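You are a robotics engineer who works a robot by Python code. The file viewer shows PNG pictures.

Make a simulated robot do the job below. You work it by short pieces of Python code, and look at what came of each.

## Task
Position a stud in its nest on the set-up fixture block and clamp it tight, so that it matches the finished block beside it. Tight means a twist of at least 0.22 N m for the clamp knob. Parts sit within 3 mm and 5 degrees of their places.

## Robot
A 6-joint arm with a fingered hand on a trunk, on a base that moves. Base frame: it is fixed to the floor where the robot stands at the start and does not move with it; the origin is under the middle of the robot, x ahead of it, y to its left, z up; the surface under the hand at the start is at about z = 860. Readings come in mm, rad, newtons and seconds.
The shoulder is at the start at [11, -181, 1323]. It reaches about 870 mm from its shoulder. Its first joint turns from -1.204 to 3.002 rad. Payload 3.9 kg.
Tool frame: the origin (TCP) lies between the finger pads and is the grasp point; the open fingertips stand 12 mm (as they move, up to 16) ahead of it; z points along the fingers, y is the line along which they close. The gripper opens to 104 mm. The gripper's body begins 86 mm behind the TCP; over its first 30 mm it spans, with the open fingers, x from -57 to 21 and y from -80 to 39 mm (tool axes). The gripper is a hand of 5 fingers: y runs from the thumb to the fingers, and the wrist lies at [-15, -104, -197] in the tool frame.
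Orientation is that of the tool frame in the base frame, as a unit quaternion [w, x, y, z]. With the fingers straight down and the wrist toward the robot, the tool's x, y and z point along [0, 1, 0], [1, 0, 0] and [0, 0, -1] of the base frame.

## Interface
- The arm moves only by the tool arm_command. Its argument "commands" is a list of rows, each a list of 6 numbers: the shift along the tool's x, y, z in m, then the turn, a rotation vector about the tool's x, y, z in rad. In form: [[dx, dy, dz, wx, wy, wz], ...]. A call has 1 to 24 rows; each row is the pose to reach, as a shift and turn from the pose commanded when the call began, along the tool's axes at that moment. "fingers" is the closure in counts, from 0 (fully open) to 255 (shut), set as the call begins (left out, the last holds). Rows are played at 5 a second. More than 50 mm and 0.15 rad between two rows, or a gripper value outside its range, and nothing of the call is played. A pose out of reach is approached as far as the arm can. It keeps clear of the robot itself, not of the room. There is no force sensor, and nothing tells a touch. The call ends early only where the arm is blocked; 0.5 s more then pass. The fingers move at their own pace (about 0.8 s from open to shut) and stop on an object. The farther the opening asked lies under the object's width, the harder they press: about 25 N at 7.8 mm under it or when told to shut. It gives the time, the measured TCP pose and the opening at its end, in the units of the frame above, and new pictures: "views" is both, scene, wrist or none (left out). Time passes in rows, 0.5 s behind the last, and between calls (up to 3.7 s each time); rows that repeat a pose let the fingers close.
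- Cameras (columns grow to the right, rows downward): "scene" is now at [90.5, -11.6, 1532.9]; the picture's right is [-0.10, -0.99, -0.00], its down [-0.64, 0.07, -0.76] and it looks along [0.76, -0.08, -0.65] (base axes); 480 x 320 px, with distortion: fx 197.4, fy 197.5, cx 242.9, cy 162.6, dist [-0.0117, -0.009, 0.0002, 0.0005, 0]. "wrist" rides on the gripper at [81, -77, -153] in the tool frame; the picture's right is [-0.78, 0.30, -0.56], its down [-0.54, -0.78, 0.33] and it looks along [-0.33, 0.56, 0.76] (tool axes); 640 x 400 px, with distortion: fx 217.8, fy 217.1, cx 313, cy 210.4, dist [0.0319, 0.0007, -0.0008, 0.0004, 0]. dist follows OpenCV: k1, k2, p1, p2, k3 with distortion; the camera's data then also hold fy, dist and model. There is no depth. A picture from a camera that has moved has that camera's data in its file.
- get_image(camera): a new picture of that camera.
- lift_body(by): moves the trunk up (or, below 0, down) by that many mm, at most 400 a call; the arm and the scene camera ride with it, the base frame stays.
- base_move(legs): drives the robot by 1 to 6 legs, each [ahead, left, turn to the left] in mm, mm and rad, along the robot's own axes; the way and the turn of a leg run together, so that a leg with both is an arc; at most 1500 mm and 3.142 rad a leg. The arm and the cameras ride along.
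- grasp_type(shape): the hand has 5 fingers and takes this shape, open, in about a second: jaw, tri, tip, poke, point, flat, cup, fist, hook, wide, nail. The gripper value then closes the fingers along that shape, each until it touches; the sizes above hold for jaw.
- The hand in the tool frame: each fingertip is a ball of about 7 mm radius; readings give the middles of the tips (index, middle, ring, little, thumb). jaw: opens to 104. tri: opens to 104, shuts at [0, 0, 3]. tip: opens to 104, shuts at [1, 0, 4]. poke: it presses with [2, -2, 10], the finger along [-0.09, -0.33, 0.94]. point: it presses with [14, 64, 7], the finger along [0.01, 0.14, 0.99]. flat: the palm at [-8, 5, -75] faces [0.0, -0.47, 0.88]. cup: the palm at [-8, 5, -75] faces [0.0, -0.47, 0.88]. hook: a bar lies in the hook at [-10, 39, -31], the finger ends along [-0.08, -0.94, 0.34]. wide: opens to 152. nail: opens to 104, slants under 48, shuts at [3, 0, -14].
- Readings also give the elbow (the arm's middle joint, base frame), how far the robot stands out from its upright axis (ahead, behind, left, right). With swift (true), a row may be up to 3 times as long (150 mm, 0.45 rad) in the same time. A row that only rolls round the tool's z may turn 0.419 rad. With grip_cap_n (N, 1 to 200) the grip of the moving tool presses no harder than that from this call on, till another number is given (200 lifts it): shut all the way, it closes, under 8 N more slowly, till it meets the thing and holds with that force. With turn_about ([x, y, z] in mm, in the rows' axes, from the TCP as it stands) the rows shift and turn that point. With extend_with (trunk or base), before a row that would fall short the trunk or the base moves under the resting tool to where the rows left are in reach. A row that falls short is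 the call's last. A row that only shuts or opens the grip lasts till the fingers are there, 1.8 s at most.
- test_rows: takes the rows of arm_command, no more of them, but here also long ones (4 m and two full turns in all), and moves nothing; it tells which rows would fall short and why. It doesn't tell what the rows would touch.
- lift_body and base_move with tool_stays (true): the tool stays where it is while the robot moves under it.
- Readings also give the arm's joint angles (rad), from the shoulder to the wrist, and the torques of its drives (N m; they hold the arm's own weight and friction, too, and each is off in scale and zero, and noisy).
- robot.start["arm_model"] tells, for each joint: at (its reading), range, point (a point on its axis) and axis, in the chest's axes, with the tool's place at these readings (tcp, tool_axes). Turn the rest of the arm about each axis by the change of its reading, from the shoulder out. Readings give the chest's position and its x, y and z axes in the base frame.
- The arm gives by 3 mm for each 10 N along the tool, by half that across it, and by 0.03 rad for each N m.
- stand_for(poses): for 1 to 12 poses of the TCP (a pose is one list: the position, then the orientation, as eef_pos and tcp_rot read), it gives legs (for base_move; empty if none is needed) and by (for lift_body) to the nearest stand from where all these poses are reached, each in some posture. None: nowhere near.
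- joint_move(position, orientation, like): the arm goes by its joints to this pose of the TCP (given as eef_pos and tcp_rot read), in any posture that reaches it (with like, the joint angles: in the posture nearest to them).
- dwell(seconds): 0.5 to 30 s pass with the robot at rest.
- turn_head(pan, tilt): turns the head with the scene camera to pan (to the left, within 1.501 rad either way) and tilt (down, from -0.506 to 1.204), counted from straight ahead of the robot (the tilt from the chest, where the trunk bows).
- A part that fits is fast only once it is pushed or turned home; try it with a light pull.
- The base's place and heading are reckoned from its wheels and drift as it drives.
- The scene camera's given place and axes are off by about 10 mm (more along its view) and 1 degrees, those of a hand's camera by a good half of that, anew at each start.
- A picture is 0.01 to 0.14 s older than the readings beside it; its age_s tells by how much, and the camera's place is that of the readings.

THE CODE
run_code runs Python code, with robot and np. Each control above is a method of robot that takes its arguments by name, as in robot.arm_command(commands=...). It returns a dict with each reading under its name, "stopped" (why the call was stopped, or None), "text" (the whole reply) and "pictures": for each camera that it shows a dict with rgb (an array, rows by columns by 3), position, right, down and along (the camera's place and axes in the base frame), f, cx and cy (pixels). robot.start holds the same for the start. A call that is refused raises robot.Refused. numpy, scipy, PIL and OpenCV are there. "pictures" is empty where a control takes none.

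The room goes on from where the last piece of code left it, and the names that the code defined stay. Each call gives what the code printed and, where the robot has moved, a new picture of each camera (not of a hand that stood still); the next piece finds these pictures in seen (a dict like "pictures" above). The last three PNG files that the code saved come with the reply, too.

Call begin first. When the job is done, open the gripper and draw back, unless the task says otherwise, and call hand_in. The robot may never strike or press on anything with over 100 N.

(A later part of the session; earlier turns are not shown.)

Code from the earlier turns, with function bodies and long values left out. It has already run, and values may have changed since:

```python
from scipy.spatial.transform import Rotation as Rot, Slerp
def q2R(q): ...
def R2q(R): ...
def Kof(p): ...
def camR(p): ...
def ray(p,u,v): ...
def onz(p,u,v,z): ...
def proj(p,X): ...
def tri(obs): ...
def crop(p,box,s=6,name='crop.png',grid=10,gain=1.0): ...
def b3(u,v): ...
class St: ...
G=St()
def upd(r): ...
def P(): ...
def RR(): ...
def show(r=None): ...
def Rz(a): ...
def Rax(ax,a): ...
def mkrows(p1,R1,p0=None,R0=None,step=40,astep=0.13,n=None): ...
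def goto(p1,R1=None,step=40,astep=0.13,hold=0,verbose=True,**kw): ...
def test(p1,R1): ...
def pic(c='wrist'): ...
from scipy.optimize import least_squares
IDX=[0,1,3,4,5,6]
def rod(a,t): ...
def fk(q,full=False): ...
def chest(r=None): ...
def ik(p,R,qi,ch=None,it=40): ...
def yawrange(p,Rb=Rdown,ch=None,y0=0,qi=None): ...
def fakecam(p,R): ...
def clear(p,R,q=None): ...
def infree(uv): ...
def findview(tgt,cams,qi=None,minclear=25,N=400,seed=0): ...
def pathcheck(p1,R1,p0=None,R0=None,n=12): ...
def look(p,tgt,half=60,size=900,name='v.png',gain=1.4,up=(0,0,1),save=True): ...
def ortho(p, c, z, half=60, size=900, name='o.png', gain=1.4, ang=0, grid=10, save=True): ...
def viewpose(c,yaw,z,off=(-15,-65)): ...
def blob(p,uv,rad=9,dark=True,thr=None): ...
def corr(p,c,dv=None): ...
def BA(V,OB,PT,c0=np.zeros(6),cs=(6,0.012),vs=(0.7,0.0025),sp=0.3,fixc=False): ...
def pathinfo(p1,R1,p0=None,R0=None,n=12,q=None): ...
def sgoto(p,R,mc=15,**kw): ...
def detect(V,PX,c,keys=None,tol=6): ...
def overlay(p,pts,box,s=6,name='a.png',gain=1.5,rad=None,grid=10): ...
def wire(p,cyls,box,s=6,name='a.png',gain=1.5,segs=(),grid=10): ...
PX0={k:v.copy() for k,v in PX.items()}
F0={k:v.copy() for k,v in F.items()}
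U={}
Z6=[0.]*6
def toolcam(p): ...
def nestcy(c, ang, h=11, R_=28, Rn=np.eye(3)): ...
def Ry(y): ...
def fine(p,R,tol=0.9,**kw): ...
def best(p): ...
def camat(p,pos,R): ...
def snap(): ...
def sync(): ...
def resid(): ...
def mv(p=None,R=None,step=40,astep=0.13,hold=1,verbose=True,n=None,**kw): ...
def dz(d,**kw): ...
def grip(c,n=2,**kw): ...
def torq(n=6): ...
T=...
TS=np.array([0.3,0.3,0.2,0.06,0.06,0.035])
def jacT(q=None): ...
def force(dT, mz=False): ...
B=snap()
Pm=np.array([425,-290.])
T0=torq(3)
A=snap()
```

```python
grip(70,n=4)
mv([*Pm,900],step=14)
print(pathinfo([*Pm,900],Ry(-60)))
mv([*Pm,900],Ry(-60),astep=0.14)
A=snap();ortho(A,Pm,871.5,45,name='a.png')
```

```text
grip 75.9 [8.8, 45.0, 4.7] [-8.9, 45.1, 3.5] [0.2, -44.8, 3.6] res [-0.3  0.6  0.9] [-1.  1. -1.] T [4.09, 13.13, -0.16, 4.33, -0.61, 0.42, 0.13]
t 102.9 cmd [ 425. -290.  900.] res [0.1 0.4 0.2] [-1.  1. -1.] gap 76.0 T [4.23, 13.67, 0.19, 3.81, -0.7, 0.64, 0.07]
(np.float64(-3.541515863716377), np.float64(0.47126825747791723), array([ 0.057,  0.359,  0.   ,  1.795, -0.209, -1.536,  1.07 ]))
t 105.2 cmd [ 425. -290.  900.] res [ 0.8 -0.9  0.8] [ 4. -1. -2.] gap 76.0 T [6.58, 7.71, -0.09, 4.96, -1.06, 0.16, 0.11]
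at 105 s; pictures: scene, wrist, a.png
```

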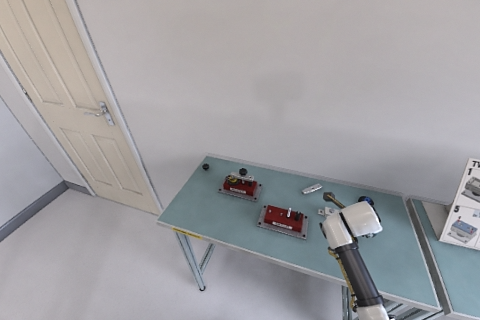

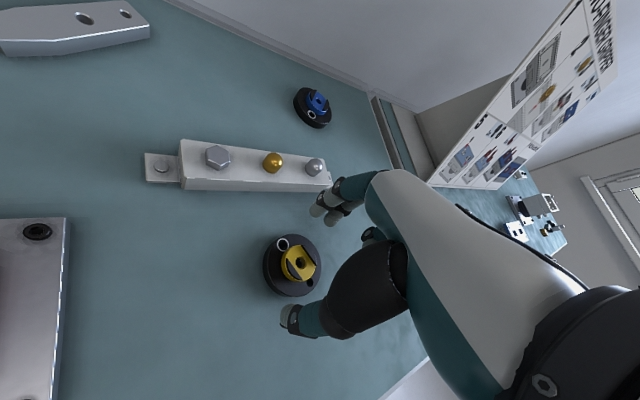

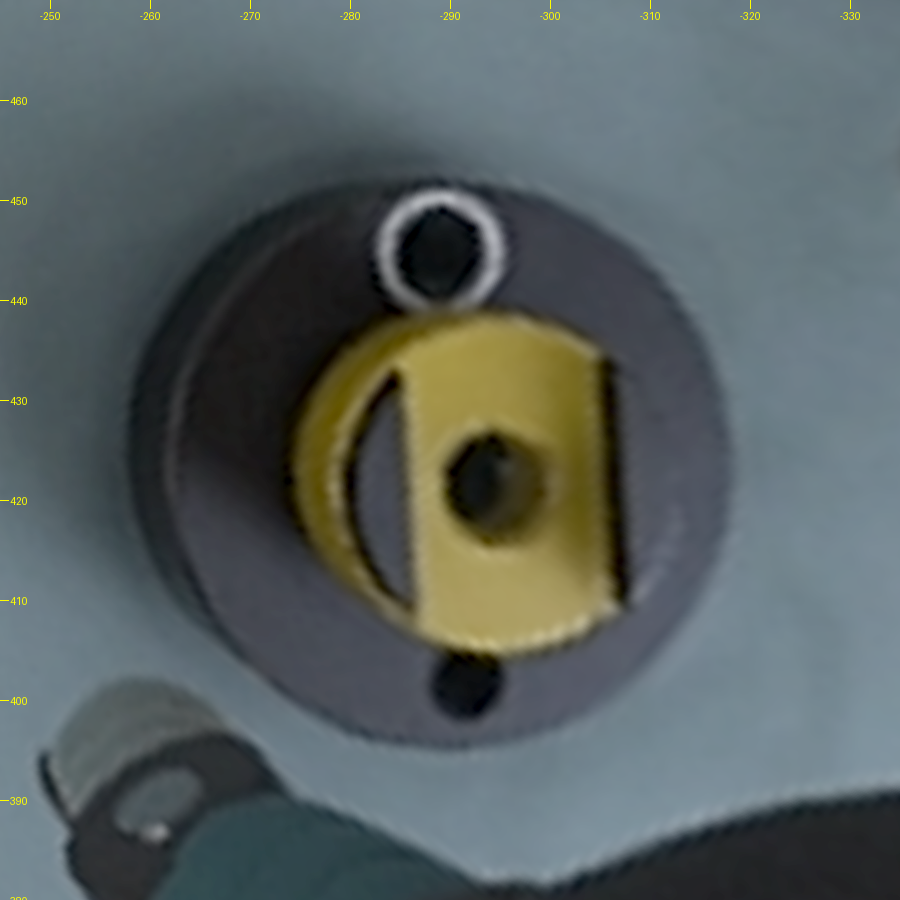

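```python
Nc=np.array([423.2,-290.3])
mv([*Nc,880],step=10);T0=torq(3)
for z in [875,873.5,872.5]:
    mv([*Nc,z],verbose=False);f=force(torq(2)-T0);print(z,f)
    if f[2]>1.5:dz(1);break
zg=G.cp[2]
grip(255,n=6,grip_cap_n=20)
A=snap()
dz(16,step=8);dz(45,step=15)
B=snap()
crop(A,(260,190,370,330),7,'a.png',gain=1.6);crop(B,(260,190,370,330),7,'b.png',gain=1.6)
```

```text
t 106.1 cmd [ 423.2 -290.3  880. ] res [ 1.  -0.6 -0.4] [ 2.  1. -2.] gap 76.0 T [5.83, 7.04, 0.25, 5.29, -1.1, 0.34, 0.18]
875 [-0.088 -0.086 -0.249]
873.5 [-0.236  0.222  0.685]
872.5 [ 0.611 -0.108  0.485]
grip 47.9 [9.1, 31.2, 4.2] [-9.4, 31.3, 3.0] [0.1, -32.7, 2.9] res [ 1.6  0.8 -0.9] [ 2.  1. -2.] T [5.46, 7.29, 0.01, 4.92, -0.91, 0.06, 0.06]
t 113.6 cmd [ 423.2 -290.3  888.5] res [ 0.4 -0.3 -0.6] [ 2.  1. -2.] gap 47.4 T [6.87, 9.37, 0.72, 5.86, -1.25, 0.31, 0.05]
t 114.6 cmd [ 423.2 -290.3  933.5] res [ 0.4  0.  -1.3] [ 2.  1. -2.] gap 47.4 T [7.41, 9.37, 0.38, 5.56, -1.36, 0.4, 0.13]
at 115 s; pictures: scene, wrist, a.png, b.png
```

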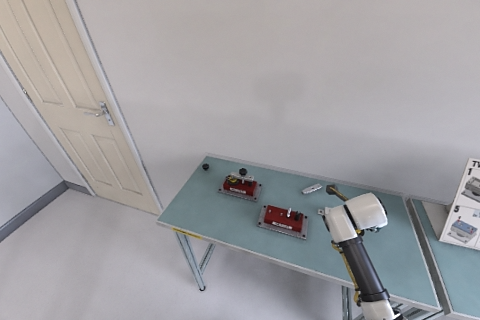

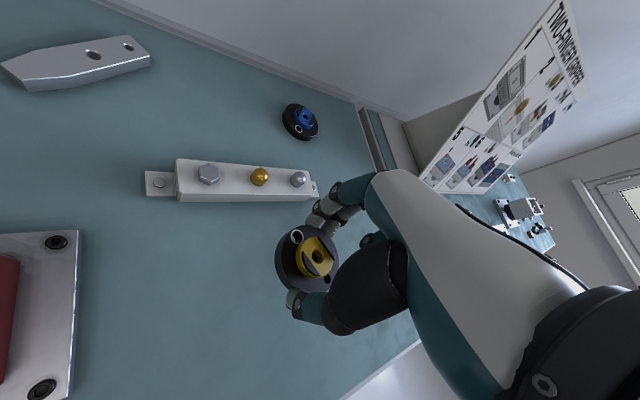

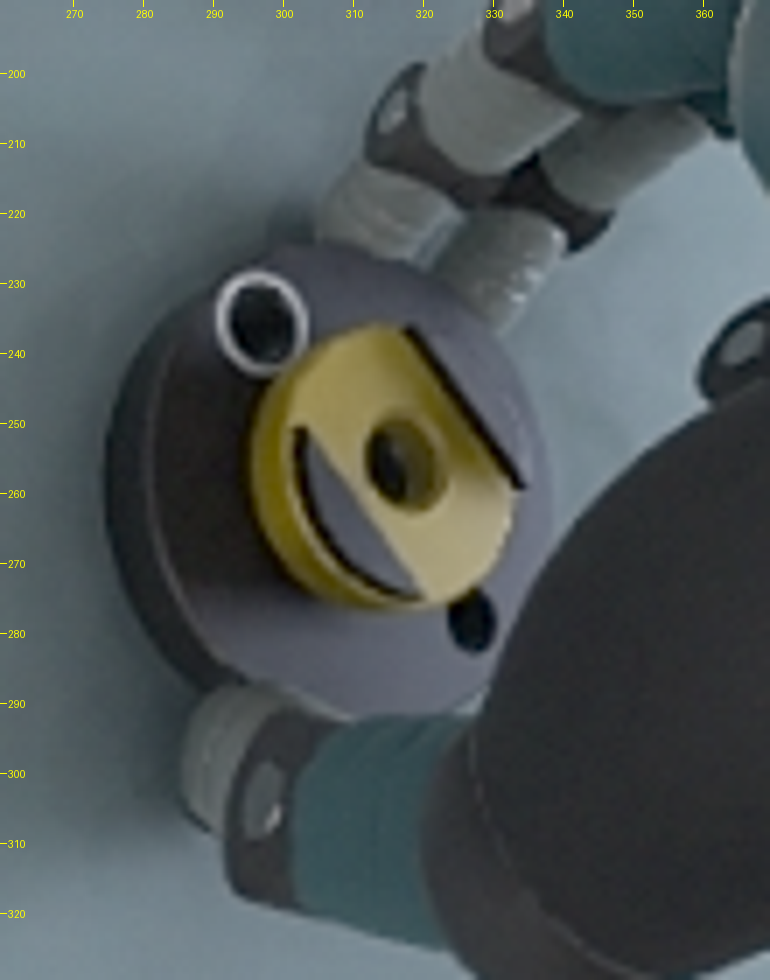

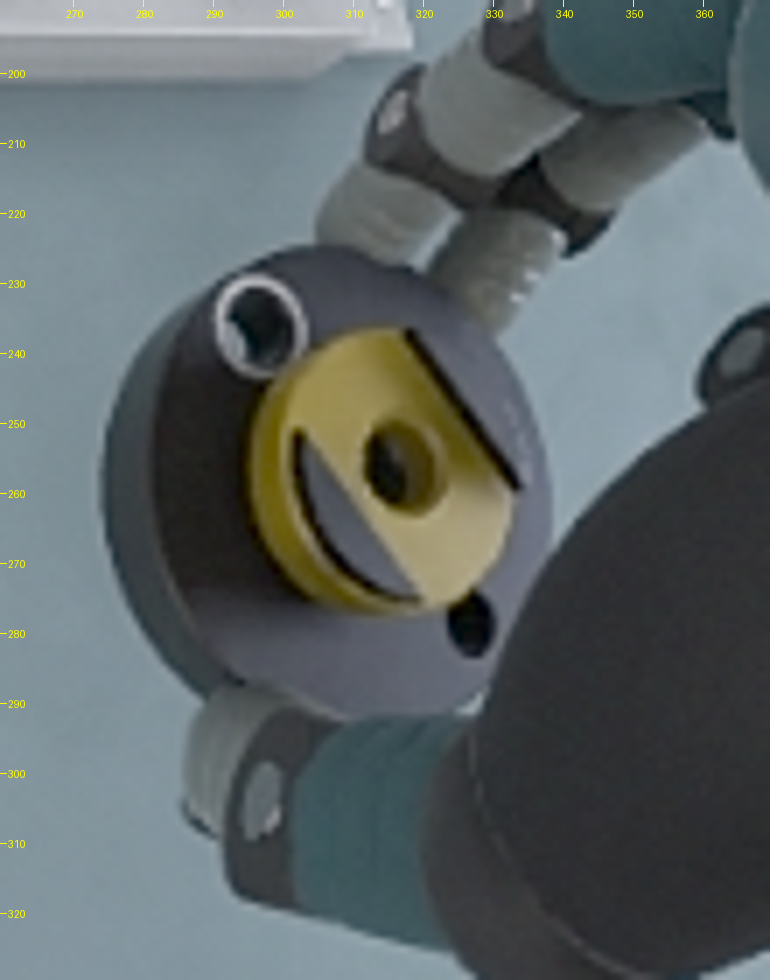

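```python
def tpt(uv,z):
    p=toolcam(B);return onz(p,uv[0],uv[1],z)
for z in (0,1,2):
    a=tpt((296.7,236.0),z);b=tpt((326.8,278.7),z);print(z,a,b,(a+b)/2,np.linalg.norm(a-b),np.degrees(np.arctan2((a-b)[0],(a-b)[1])))
mv([423,-290,1000],step=25)
Nt=(F0['big']+F0['small'])/2
print(pathinfo([500,-110,1000],Ry(2.4)),pathinfo([*Nt[:2],912],Ry(2.4)))
mv([505,-115,1000],Ry(2.4),step=25,astep=0.1)
X={};X['a']=snap()
mv([525,-75,990],step=25);X['b']=snap()
def bolts(p,PXc,tol=7):
    out={}
    for n,Xp in PXc.items():
        if (Xp-p['position'])@p['along']<50: continue
        uv=proj(p,Xp)[0];b=None
        for rad in (12,16,8,20,6):
            b=blob(p,uv,rad=rad)
            if b is not None and np.linalg.norm(b-uv)<tol: out[n]=b;break
    return out
for k,p in X.items():
    for n,b in bolts(p,PX0).items(): print(k,n,b,onz(p,*b,PX0[n][2])-PX0[n])
```

```text
0 [19.185  8.351  0.   ] [-19.385 -10.807   0.   ] [-0.1   -1.228  0.   ] 43.06614303076822 63.58542149632796
1 [18.782  8.874  1.   ] [-20.048 -10.413   1.   ] [-0.633 -0.77   1.   ] 43.355628305644885 63.585421496327946
2 [18.378  9.397  2.   ] [-20.711 -10.019   2.   ] [-1.167 -0.311  2.   ] 43.64511358052157 63.585421496327974
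t 115.7 cmd [ 423. -290. 1000.] res [0.5 0.  0.4] [ 2.  1. -2.] gap 47.3 T [7.65, 8.74, 0.37, 5.16, -1.24, 0.47, 0.1]
(np.float64(26.0), np.float64(0.1994933874843159), array([ 0.324,  0.065,  0.   ,  1.987,  0.079, -1.661,  0.002])) (np.float64(-16.0), np.float64(0.2213255202788862), array([ 0.307, -0.128,  0.   ,  1.683, -0.106, -1.341, -0.044]))
t 118.5 cmd [ 505. -115. 1000.] res [-0.1  0.5 -0.9] [-1.  1.  3.] gap 47.3 T [9.24, 2.23, -0.15, 5.75, -0.67, 0.78, 0.24]
t 119.7 cmd [525. -75. 990.] res [ 0.3  0.1 -0.1] [-1.  1.  3.] gap 46.2 T [10.25, 0.1, -0.11, 5.54, -0.66, 0.81, 0.08]
a f1 [153.978  44.696] [-0.084  1.517  0.   ]
a f3 [269.  133.5] [0.241 1.413 0.   ]
a f4 [226.452 146.581] [0.218 1.549 0.   ]
a s1 [229.641 182.103] [0.039 1.352 0.   ]
a s2 [165.754 209.361] [0.429 1.562 0.   ]
a s4 [250.5 324.5] [0.44 1.6  0.  ]
b f1 [173.375  68.208] [-0.381  2.353  0.   ]
b f3 [285.667 152.875] [0.351 2.627 0.   ]
b f4 [245.258 169.903] [-0.164  2.561  0.   ]
b s1 [249.571 207.229] [-0.129  2.167  0.   ]
b s2 [188.983 240.81 ] [0.414 2.238 0.   ]
b s4 [274.5   358.114] [0.665 2.182 0.   ]
at 120 s; pictures: scene, wrist
```

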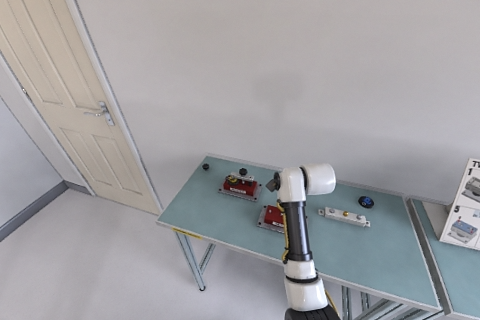

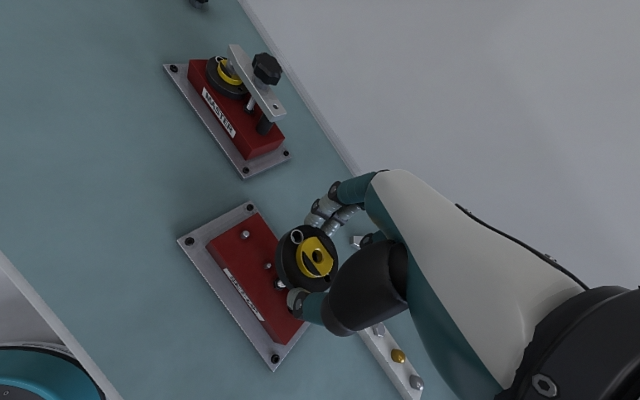

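```python
def localize(p,PXc=None,extra=(),sxy=5,sz=0.8,st=0.002,verbose=True):
    # tool pose in the block's (first stand) frame
    PXc=PXc or PX0
    T,TR=p['T']-G.off,p['TR'];pc=camat(p,T,TR);bs=bolts(pc,PXc)
    Xs=[PXc[n] for n in bs]+[e[0] for e in extra];us=[bs[n] for n in bs]+[e[1] for e in extra]
    def f(x):
        c=camat(p,T+x[:3],Rot.from_rotvec(x[3:]).as_matrix()@TR)
        return np.r_[((proj(c,Xs)-us)/0.3).ravel(),x[:2]/sxy,x[2]/sz,x[3:5]/st,x[5]/0.02]
    s=least_squares(f,np.zeros(6),loss='soft_l1',x_scale=[1,1,1,.003,.003,.003]);x=s.x
    c=camat(p,T+x[:3],Rot.from_rotvec(x[3:]).as_matrix()@TR)
    if verbose:print('loc',list(bs),'T',c['T'],'yaw',round(yawof(c['TR']),2),'dx',x[:3],x[3:]*1000,'rms',round(np.sqrt(np.mean(s.fun[:2*len(Xs)]**2))*.3,2))
    return c
def yawof(R): return np.degrees(np.arctan2(R[1,1],R[0,1]))
G.off=np.array([0.2,1.9,0])
for k in X: localize(X[k])
nt=np.array([-0.45,-0.95,0])
Rn=Ry(2.5);tg=Nt-Rn@nt
mv([*(tg+G.off)[:2],975],Rn,step=15)
mv([*(tg+G.off)[:2],940],Rn,step=10)
A=snap();L=localize(A);print('want',tg[:2])
mv([*(tg+G.off)[:2],927],Rn,step=7)
A=snap();L=localize(A)
AX=Rz(66.05)@[1,0,0]
def blockcy(): return [(F0['big'],4),(F0['small'],3),(F0['post'],4),(F0['heel'],9),(F0['heelpin'],3)]
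wire(L,blockcy()+nestcy(L['T']+L['TR']@[nt[0],nt[1],12.4],yawof(L['TR'])+63.6,h=11.8),(240,190,380,350),6,'a.png')
```

```text
loc ['f1', 'f3', 'f4', 's1', 's2', 's4'] T [ 505.182 -116.217  999.183] yaw 2.58 dx [-0.159  0.375  0.107] [ 0.105  0.028 -0.365] rms 0.1
loc ['f1', 'f3', 'f4', 's1', 's2', 's4'] T [525.049 -76.861 989.845] yaw 2.5 dx [-0.328 -0.319  0.299] [ 0.213 -0.123 -2.214] rms 0.12
t 121.2 cmd [537.266 -50.199 975.   ] res [ 0.1 -0.9 -0.7] [-4.  1.  2.] gap 45.6 T [10.15, -1.14, -0.09, 5.8, -0.59, 0.67, 0.09]
t 122.4 cmd [537.266 -50.199 940.   ] res [ 0.6  0.8 -0.9] [-1.  1.  2.] gap 45.6 T [10.03, -1.06, 0.25, 6.01, -0.7, 0.87, 0.1]
loc ['f1', 'f3', 'f4', 's1', 's2'] T [537.584 -52.124 939.762] yaw 2.5 dx [-0.28  -0.731  0.847] [ 0.948 -0.38  -1.495] rms 0.12
want [537.066 -52.099]
t 123.3 cmd [537.266 -50.199 927.   ] res [-0.3  0.5 -1.3] [-4.  1.  2.] gap 45.5 T [10.37, -1.51, 0.55, 6.31, -0.77, 0.76, 0.16]
loc ['f1', 'f3', 'f4', 's1', 's2'] T [536.97  -52.677 926.018] yaw 2.47 dx [-0.237 -0.656  0.143] [ 0.047 -0.229 -2.351] rms 0.1
at 123 s; pictures: scene, wrist, a.png
```

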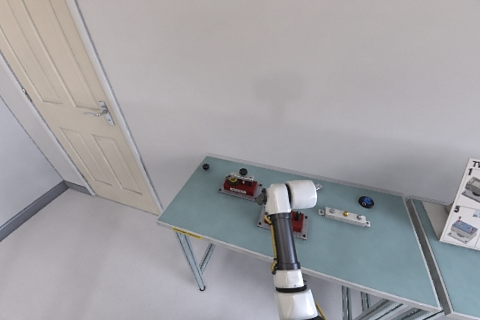

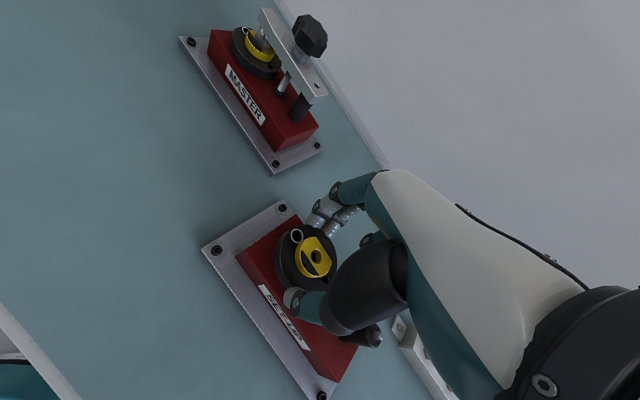

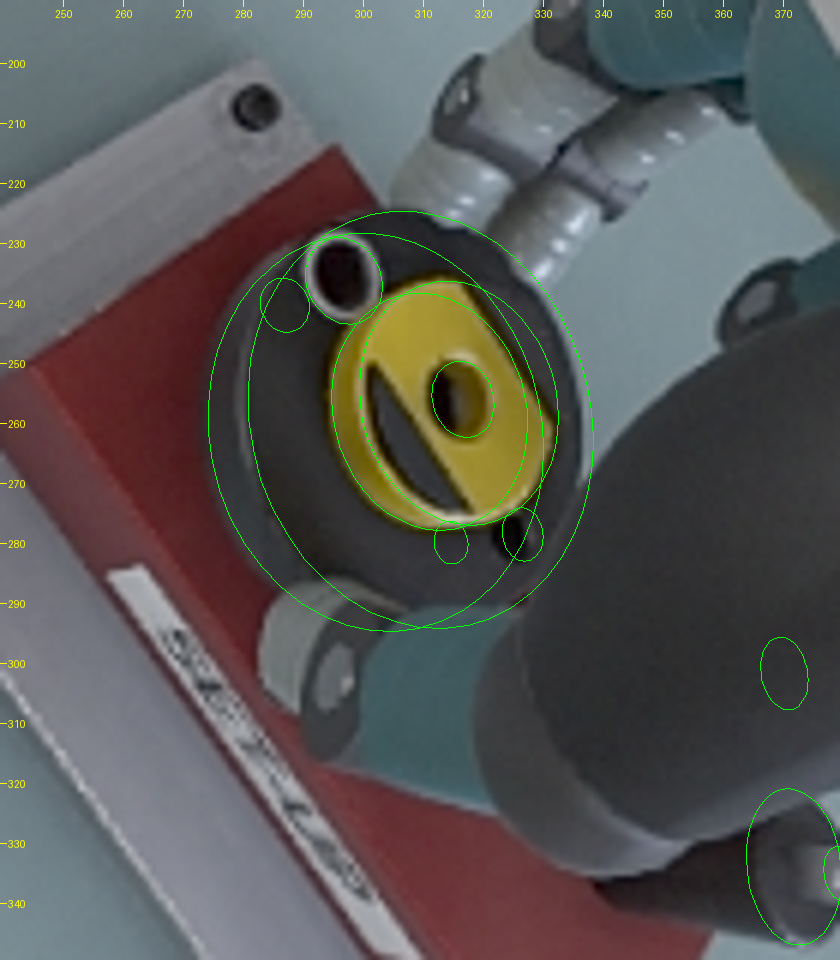

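```python
crop(A,(268,220,343,295),12,'a.png',gain=1.9,grid=5)
crop(B,(268,220,343,295),12,'b.png',gain=1.9,grid=5)
print(G.last['fingertips'])
```

```text
[[8.8, 30.8, 4.2], [-9.2, 30.8, 3.7], [-25.0, -4.4, -66.3], [-37.5, -4.7, -71.1], [1.8, -34.1, 2.6]]
at 123 s; pictures: a.png, b.png
```

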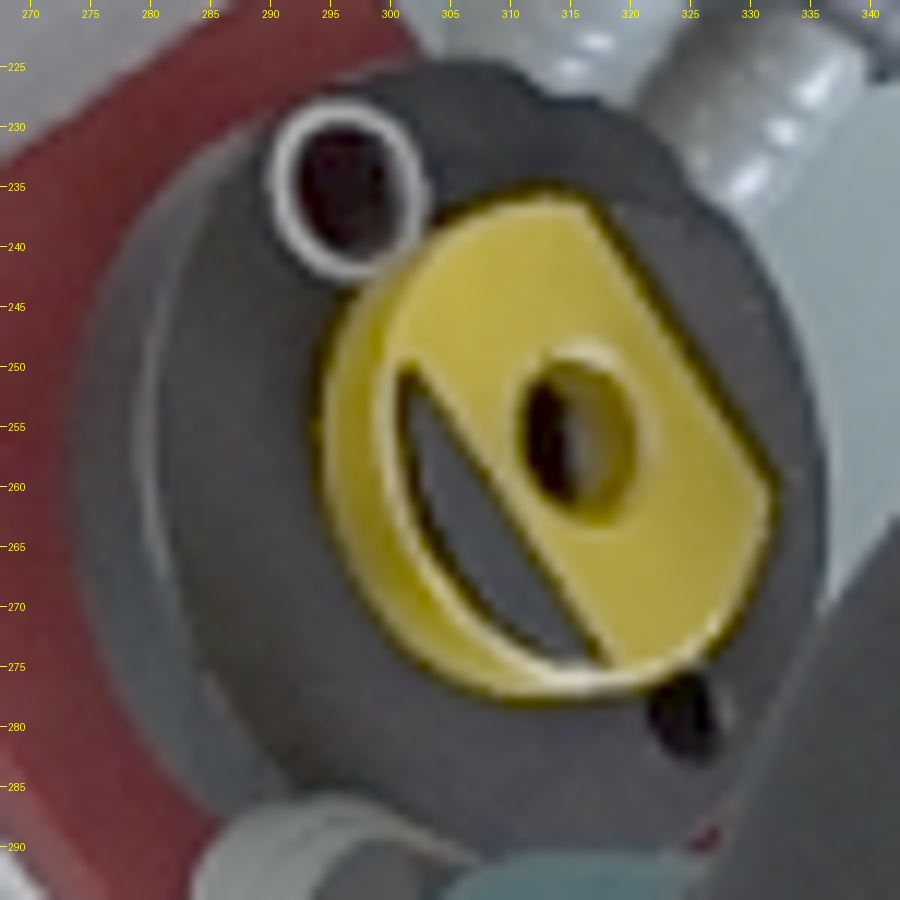

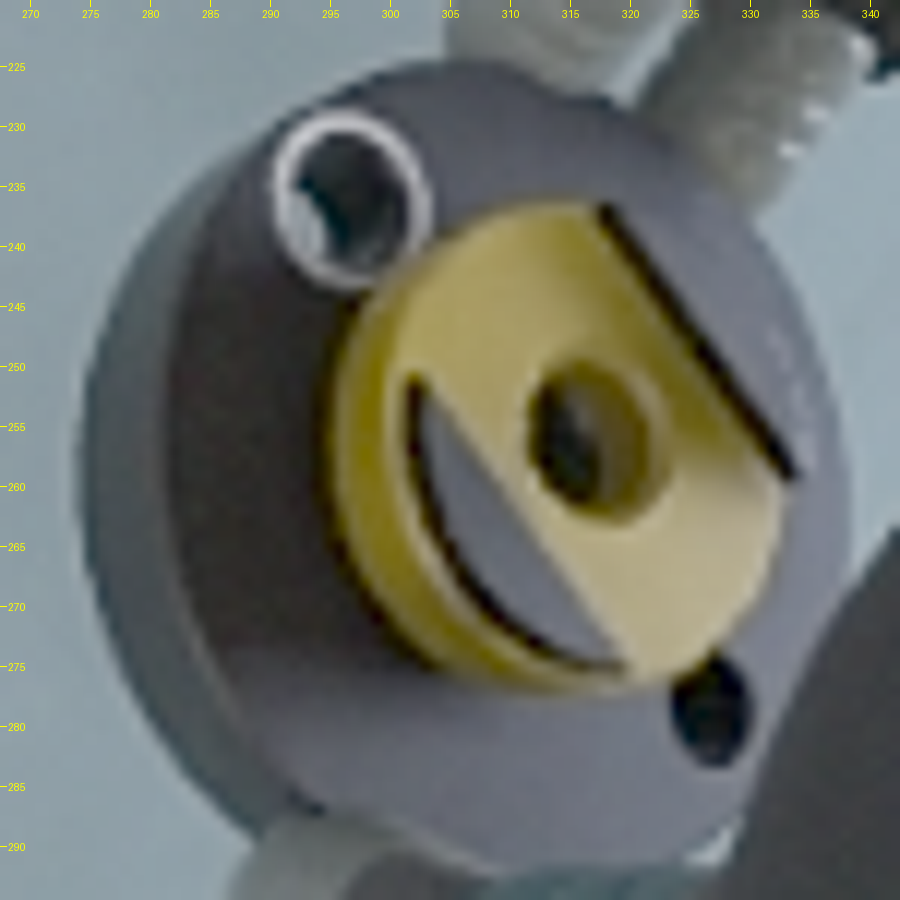

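```python
a=tpt((296.2,235.2),0.6);b=tpt((324.9,278.6),0.6);print(a,b,(a+b)/2,np.linalg.norm(a-b));an=np.degrees(np.arctan2((a-b)[0],(a-b)[1]));print(an)
nt=(a+b)/2*[1,1,0]
yw=66.05-an;Rn=Ry(yw);tg=Nt-Rn@nt;print(yw,tg)
dyaw=yw-yawof(L['TR']);d=(tg-L['T'])*[1,1,0];print(dyaw,d)
mv(G.cp+d+[0,0,-2],Rz(dyaw)@G.cR)
A=snap();L=localize(A);print('err',(tg-L['T'])[:2])
T0=torq(3)
def descend(dmax,st=1.0,flim=4,T0=None,pr=True,ntq=1):
    T0=torq(3) if T0 is None else T0
    for i in range(int(round(dmax/st))):
        dz(-st,verbose=False,hold=0);f=force(np.mean([G.last['joint torques'],torq(ntq)],0)-T0)
        if pr:print(round(G.cp[2],1),resid()[0],f.round(1),G.last['finger_gap'])
        if np.linalg.norm(f)>flim:break
    return f
descend(14,1.0,5,T0)
A=snap();L=localize(A);crop(A,(268,220,343,295),12,'a.png',gain=1.9,grid=5)
```

```text
[19.608  9.052  0.6  ] [-17.975 -11.289   0.6  ] [ 0.817 -1.118  0.6  ] 42.73489831134138
61.57681040283131
4.473189597168684 [537.315 -53.317 908.857]
2.0005264713616793 [ 0.345 -0.639 -0.   ]
t 123.7 cmd [537.611 -50.838 925.   ] res [ 0.1  0.  -0.7] [-1.  1. -1.] gap 45.9 T [10.17, -0.52, 0.39, 6.09, -0.54, 0.72, 0.11]
loc ['f1', 'f3', 'f4', 's1', 's2'] T [537.071 -52.754 924.449] yaw 4.45 dx [-0.72 -0.16  0.34] [ 0.313 -0.266 -0.747] rms 0.11
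err [ 0.244 -0.562]
924.0 [-0.5 -0.5  0.3] [-0.6  0.4  1. ] 45.5
923.0 [ 0.1  0.  -0.8] [-0.8  0.1  1.2] 45.5
922.0 [ 0.1 -0.5 -0.7] [-0.1  0.   0.1] 45.5
921.0 [-0.2 -0.2 -0.1] [-0.5  0.9  1.2] 45.6
920.0 [-0.4  0.1  1. ] [-0.5  1.   1.5] 45.2
919.0 [-0.6  0.9  0.3] [-1.6  2.2  1.9] 45.5
918.0 [-0.3  0.9  1. ] [-2.1  2.6  3.6] 45.5
917.0 [-0.1  0.3  4. ] [-1.6  2.6  4.2] 45.5
loc ['f1', 'f3', 'f4', 's1', 's2'] T [537.268 -52.531 919.804] yaw 4.38 dx [-0.087 -0.184 -0.142] [-0.531 -0.123 -0.901] rms 0.11
at 131 s; pictures: scene, wrist, a.png
```

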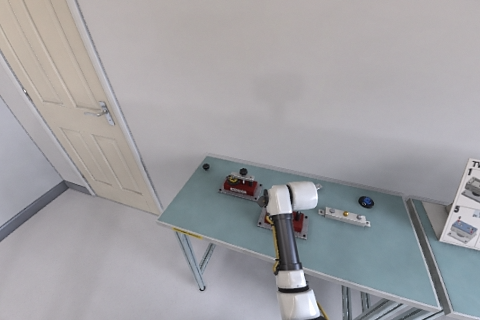

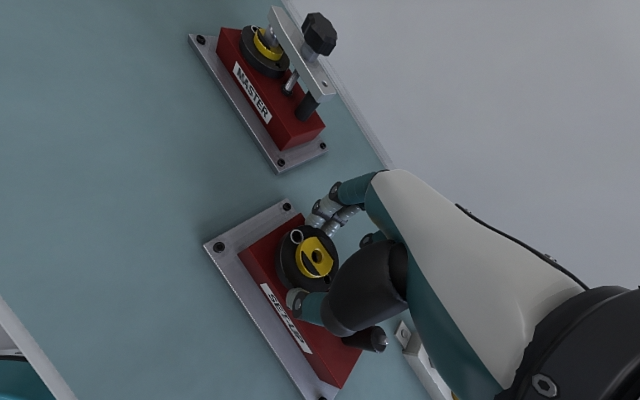

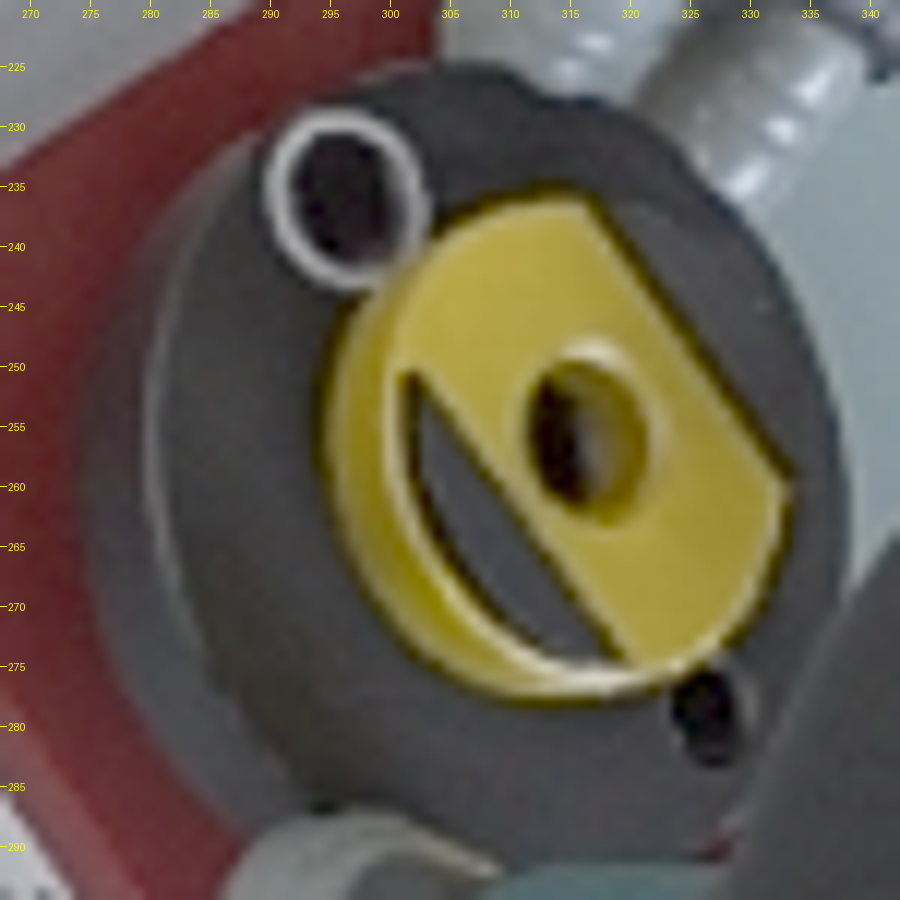

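```python
for z in (0.6,0):
    a=tpt((296.2,236.1),z);b=tpt((326.5,278.8),z)
    print(a,b,np.linalg.norm(a-b));print('big err',L['T']+L['TR']@a-F0['big'],'small err',L['T']+L['TR']@b-F0['small'])
T=torq(8);print(T-T0,force(T-T0),G.last['fingertips'])
J=jacT();print(-np.linalg.solve(J,(T-T0)[IDX]))
```

```text
[19.319  8.352  0.6  ] [-19.525 -10.771   0.6  ] 43.29553788647709
big err [-0.799  0.492 10.369] small err [ 0.665 -0.765 10.327]
[19.559  8.039  0.   ] [-19.128 -11.007   0.   ] 43.121622964010776
big err [-1.128  0.708 10.969] small err [ 0.4   -0.387 10.927]
[-1.746  2.231  0.126 -1.36  -0.327 -0.212 -0.143] [-1.286  2.622  4.414] [[8.8, 30.8, 4.2], [-9.2, 30.8, 3.7], [-25.0, -4.4, -66.3], [-37.5, -4.7, -71.1], [-0.4, -34.2, 3.8]]
[-1.33   5.489  4.289 -0.638 -0.034 -0.379]
at 133 s; pictures: scene, wrist
```

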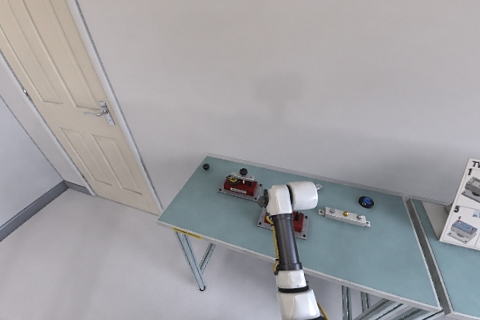

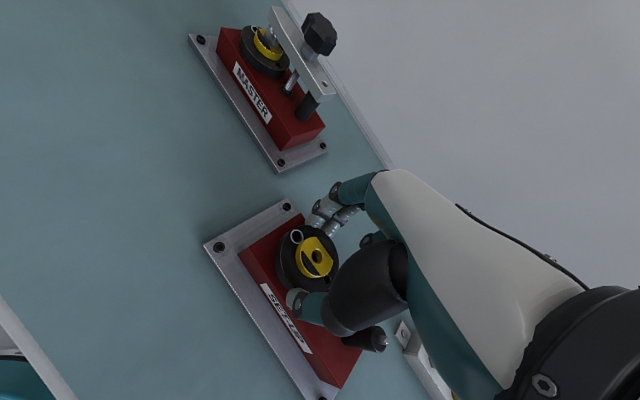

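```python
dz(2);mv(G.cp,Rz(-2.3)@G.cR,hold=2)
A=snap();L=localize(A);print(force(torq(3)-T0))
descend(8,1.0,6,T0)
A=snap();L=localize(A);crop(A,(268,220,343,295),12,'a.png',gain=1.9,grid=5)
```

```text
t 133.5 cmd [537.611 -50.838 919.   ] res [-0.   0.2  2.2] [-0.  3. -4.] gap 45.5 T [9.66, 1.43, 0.32, 5.47, -1.01, 0.73, -0.04]
t 134.2 cmd [537.611 -50.838 919.   ] res [-0.1  0.6  1.8] [1. 4. 4.] gap 45.5 T [8.82, -0.19, 0.51, 5.44, -0.85, 0.65, -0.03]
loc ['f1', 'f3', 'f4', 's1', 's2'] T [537.22  -52.201 919.74 ] yaw 2.32 dx [ 0.258 -0.482 -0.203] [-0.308  0.134 -1.694] rms 0.1
[-0.347  1.394  2.19 ]
918.0 [-0.2  1.8 -0.7] [-0.3  2.4  2.2] 45.3
917.0 [-0.  -0.1 -2.1] [-1.2  1.6  1.2] 45.3
916.0 [ 0.2 -0.2 -1.2] [-2.4  1.9  1.4] 45.7
915.0 [ 0.9 -0.2 -0.1] [-2.4  2.6  1.6] 45.7
914.0 [-1.1  0.4  0.1] [-1.1  2.9  1.6] 45.5
913.0 [-0.  -0.3  0.8] [-0.4  2.6  1.4] 45.5
912.0 [-0.4  0.2  1.1] [-0.9  3.1  2.2] 45.5
911.0 [-0.3  0.1  0.6] [-0.6  3.   2.7] 45.5
loc ['f1', 'f3', 'f4', 's1', 's2'] T [537.446 -52.473 912.213] yaw 2.37 dx [ 0.714 -0.034  0.744] [ 0.44  -0.582 -1.382] rms 0.09
at 141 s; pictures: scene, wrist, a.png
```

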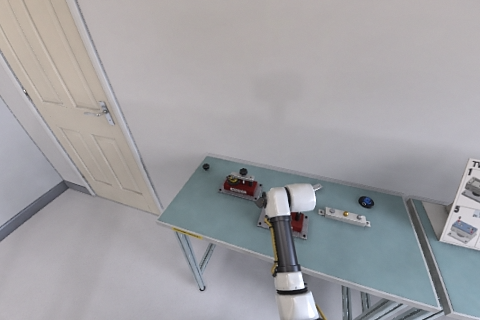

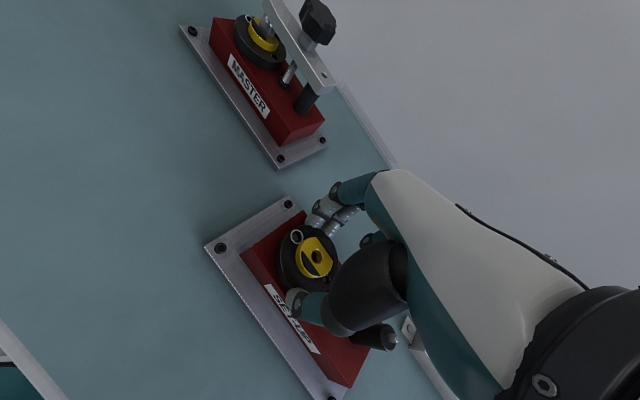

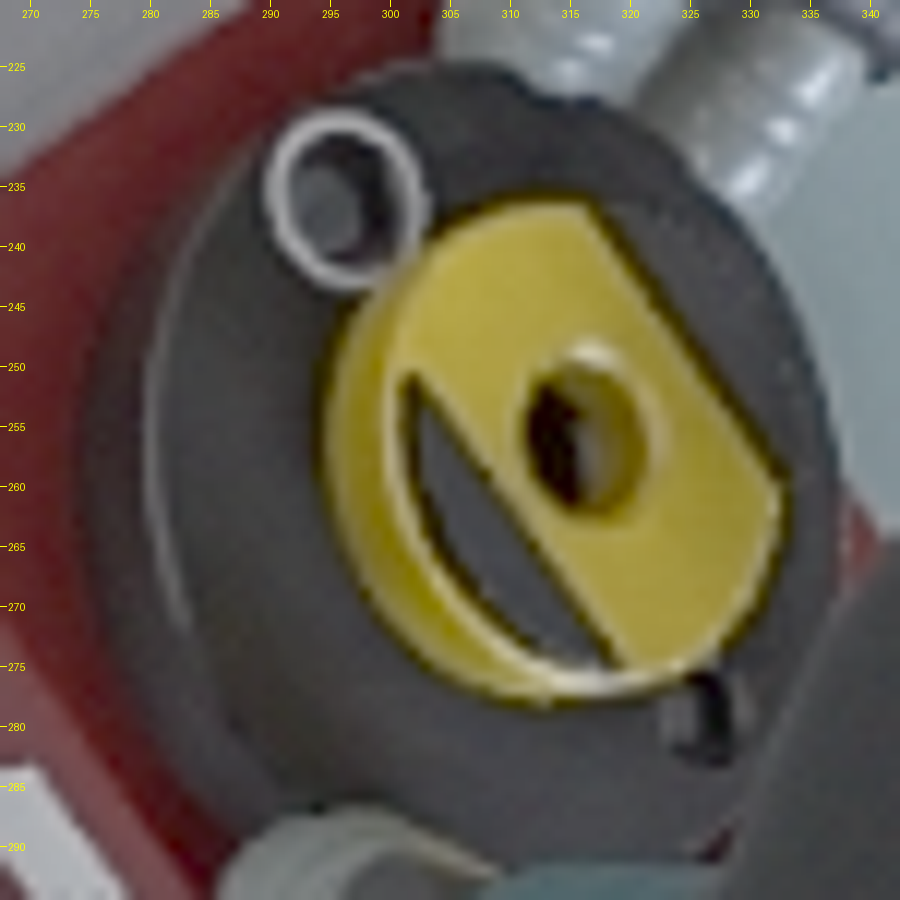

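```python
descend(4,1.0,8,T0)
A=snap();L=localize(A)
dz(2)
grip(85,n=4)
dz(30,step=10);dz(40,step=20)
A=snap();L=localize(A)
wire(L,blockcy()+nestcy([*Nt[:2],899.6],66.05,h=11.8),(215,200,345,330),8,'a.png')
```

```text
910.0 [-0.4  0.1  1.6] [-0.5  2.8  2.6] 45.5
909.0 [-0.4  0.1  2.6] [-0.8  2.5  3.3] 45.3
908.0 [-0.3 -0.1  3.4] [-1.   2.8  4.5] 45.3
907.0 [-0.1 -0.1  4.2] [-1.5  2.9  6.2] 45.7
loc ['f1', 'f3', 'f4', 's1', 's2'] T [537.533 -52.666 911.948] yaw 2.2 dx [-0.032 -0.103  0.02 ] [-0.536  0.054 -0.619] rms 0.1
t 144.2 cmd [537.611 -50.838 909.   ] res [-0.  -0.3  2.4] [3. 0. 1.] gap 45.7 T [8.57, 1.14, 0.7, 5.49, -1.18, 0.55, -0.08]
grip 70.3 [9.2, 42.6, 3.7] [-7.9, 42.2, 4.0] [0.1, -43.6, 3.1] res [ 0.3 -0.1  0.8] [1. 4. 4.] T [8.81, -0.53, 0.36, 5.85, -0.56, 0.54, 0.14]
t 147.2 cmd [537.611 -50.838 939.   ] res [-0.  -0.9  0. ] [1. 4. 4.] gap 69.9 T [9.94, -1.47, 0.19, 5.47, -0.63, 0.46, 0.06]
t 148.0 cmd [537.611 -50.838 979.   ] res [-0.4  0.8 -0.7] [1. 4. 4.] gap 69.9 T [9.39, -0.78, 0.32, 5.17, -0.46, 0.48, 0.09]
loc ['f1', 'f3', 'f4', 's1', 's2', 's4'] T [537.529 -53.478 978.897] yaw 2.33 dx [ 0.331 -0.616  0.539] [-0.223 -0.422 -2.007] rms 0.09
at 148 s; pictures: scene, wrist, a.png
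```

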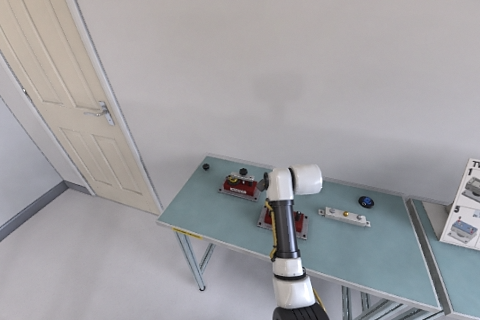

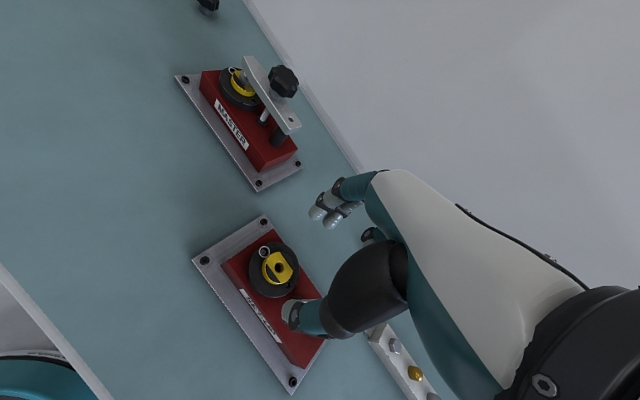

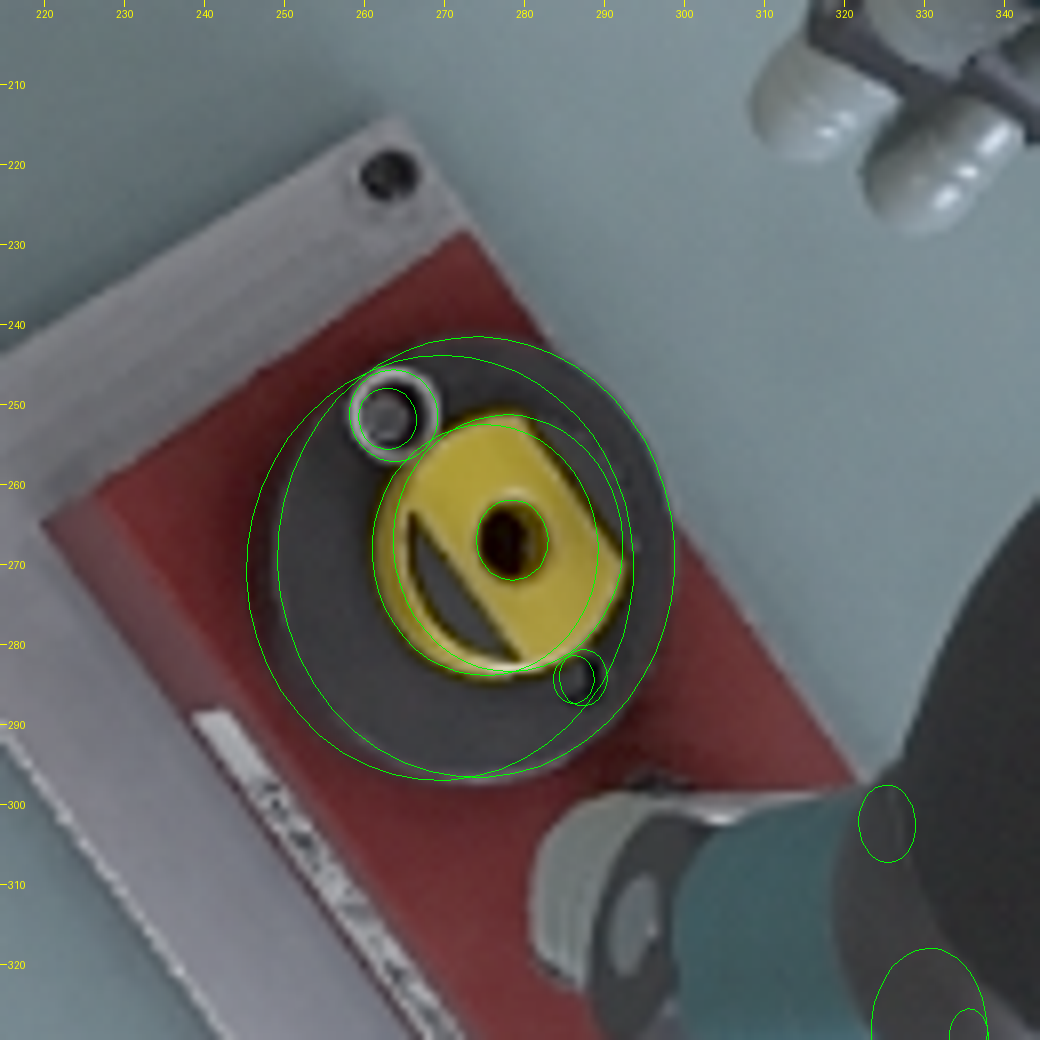

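```python
mv(G.cp+[0,0,20],step=20)
print(pathinfo([470,-385,960],Ry(-24)))
mv([480,-250,1000],Ry(-24),step=35)
mv([470,-385,945],Ry(-24),step=35)
Y={'a':snap()}
for k in ['r0','r1','n0','n1']: Y[k]=camat(U[k],*best(U[k]))
for k,nm in [('a','a.png'),('r1','b.png'),('n0','c.png')]:
    uv=proj(Y[k],[492,-358,893])[0];crop(Y[k],(uv[0]-40,uv[1]-35,uv[0]+50,uv[1]+45),10,nm,gain=1.2,grid=5)
```

```text
t 148.7 cmd [537.611 -50.838 999.   ] res [ 0.6 -0.7 -0.9] [1. 4. 4.] gap 69.9 T [9.6, -0.58, 0.08, 4.44, -0.45, 0.47, 0.09]
(np.float64(12.51290199190706), np.float64(0.3517621877301931), array([ 0.053,  0.89 ,  0.   ,  1.707,  0.557, -1.154,  0.587]))
t 150.6 cmd [ 480. -250. 1000.] res [-1.6  0.3  0. ] [-4.  7. -4.] gap 69.9 T [7.47, 9.07, 0.52, 4.79, -0.79, 0.51, 0.02]
t 153.0 cmd [ 470. -385.  945.] res [0.3 0.7 0.3] [ 0. -0.  1.] gap 69.9 T [6.43, 14.33, 0.27, 3.74, -0.98, 0.43, 0.11]
at 153 s; pictures: scene, wrist, a.png, b.png, c.png
```

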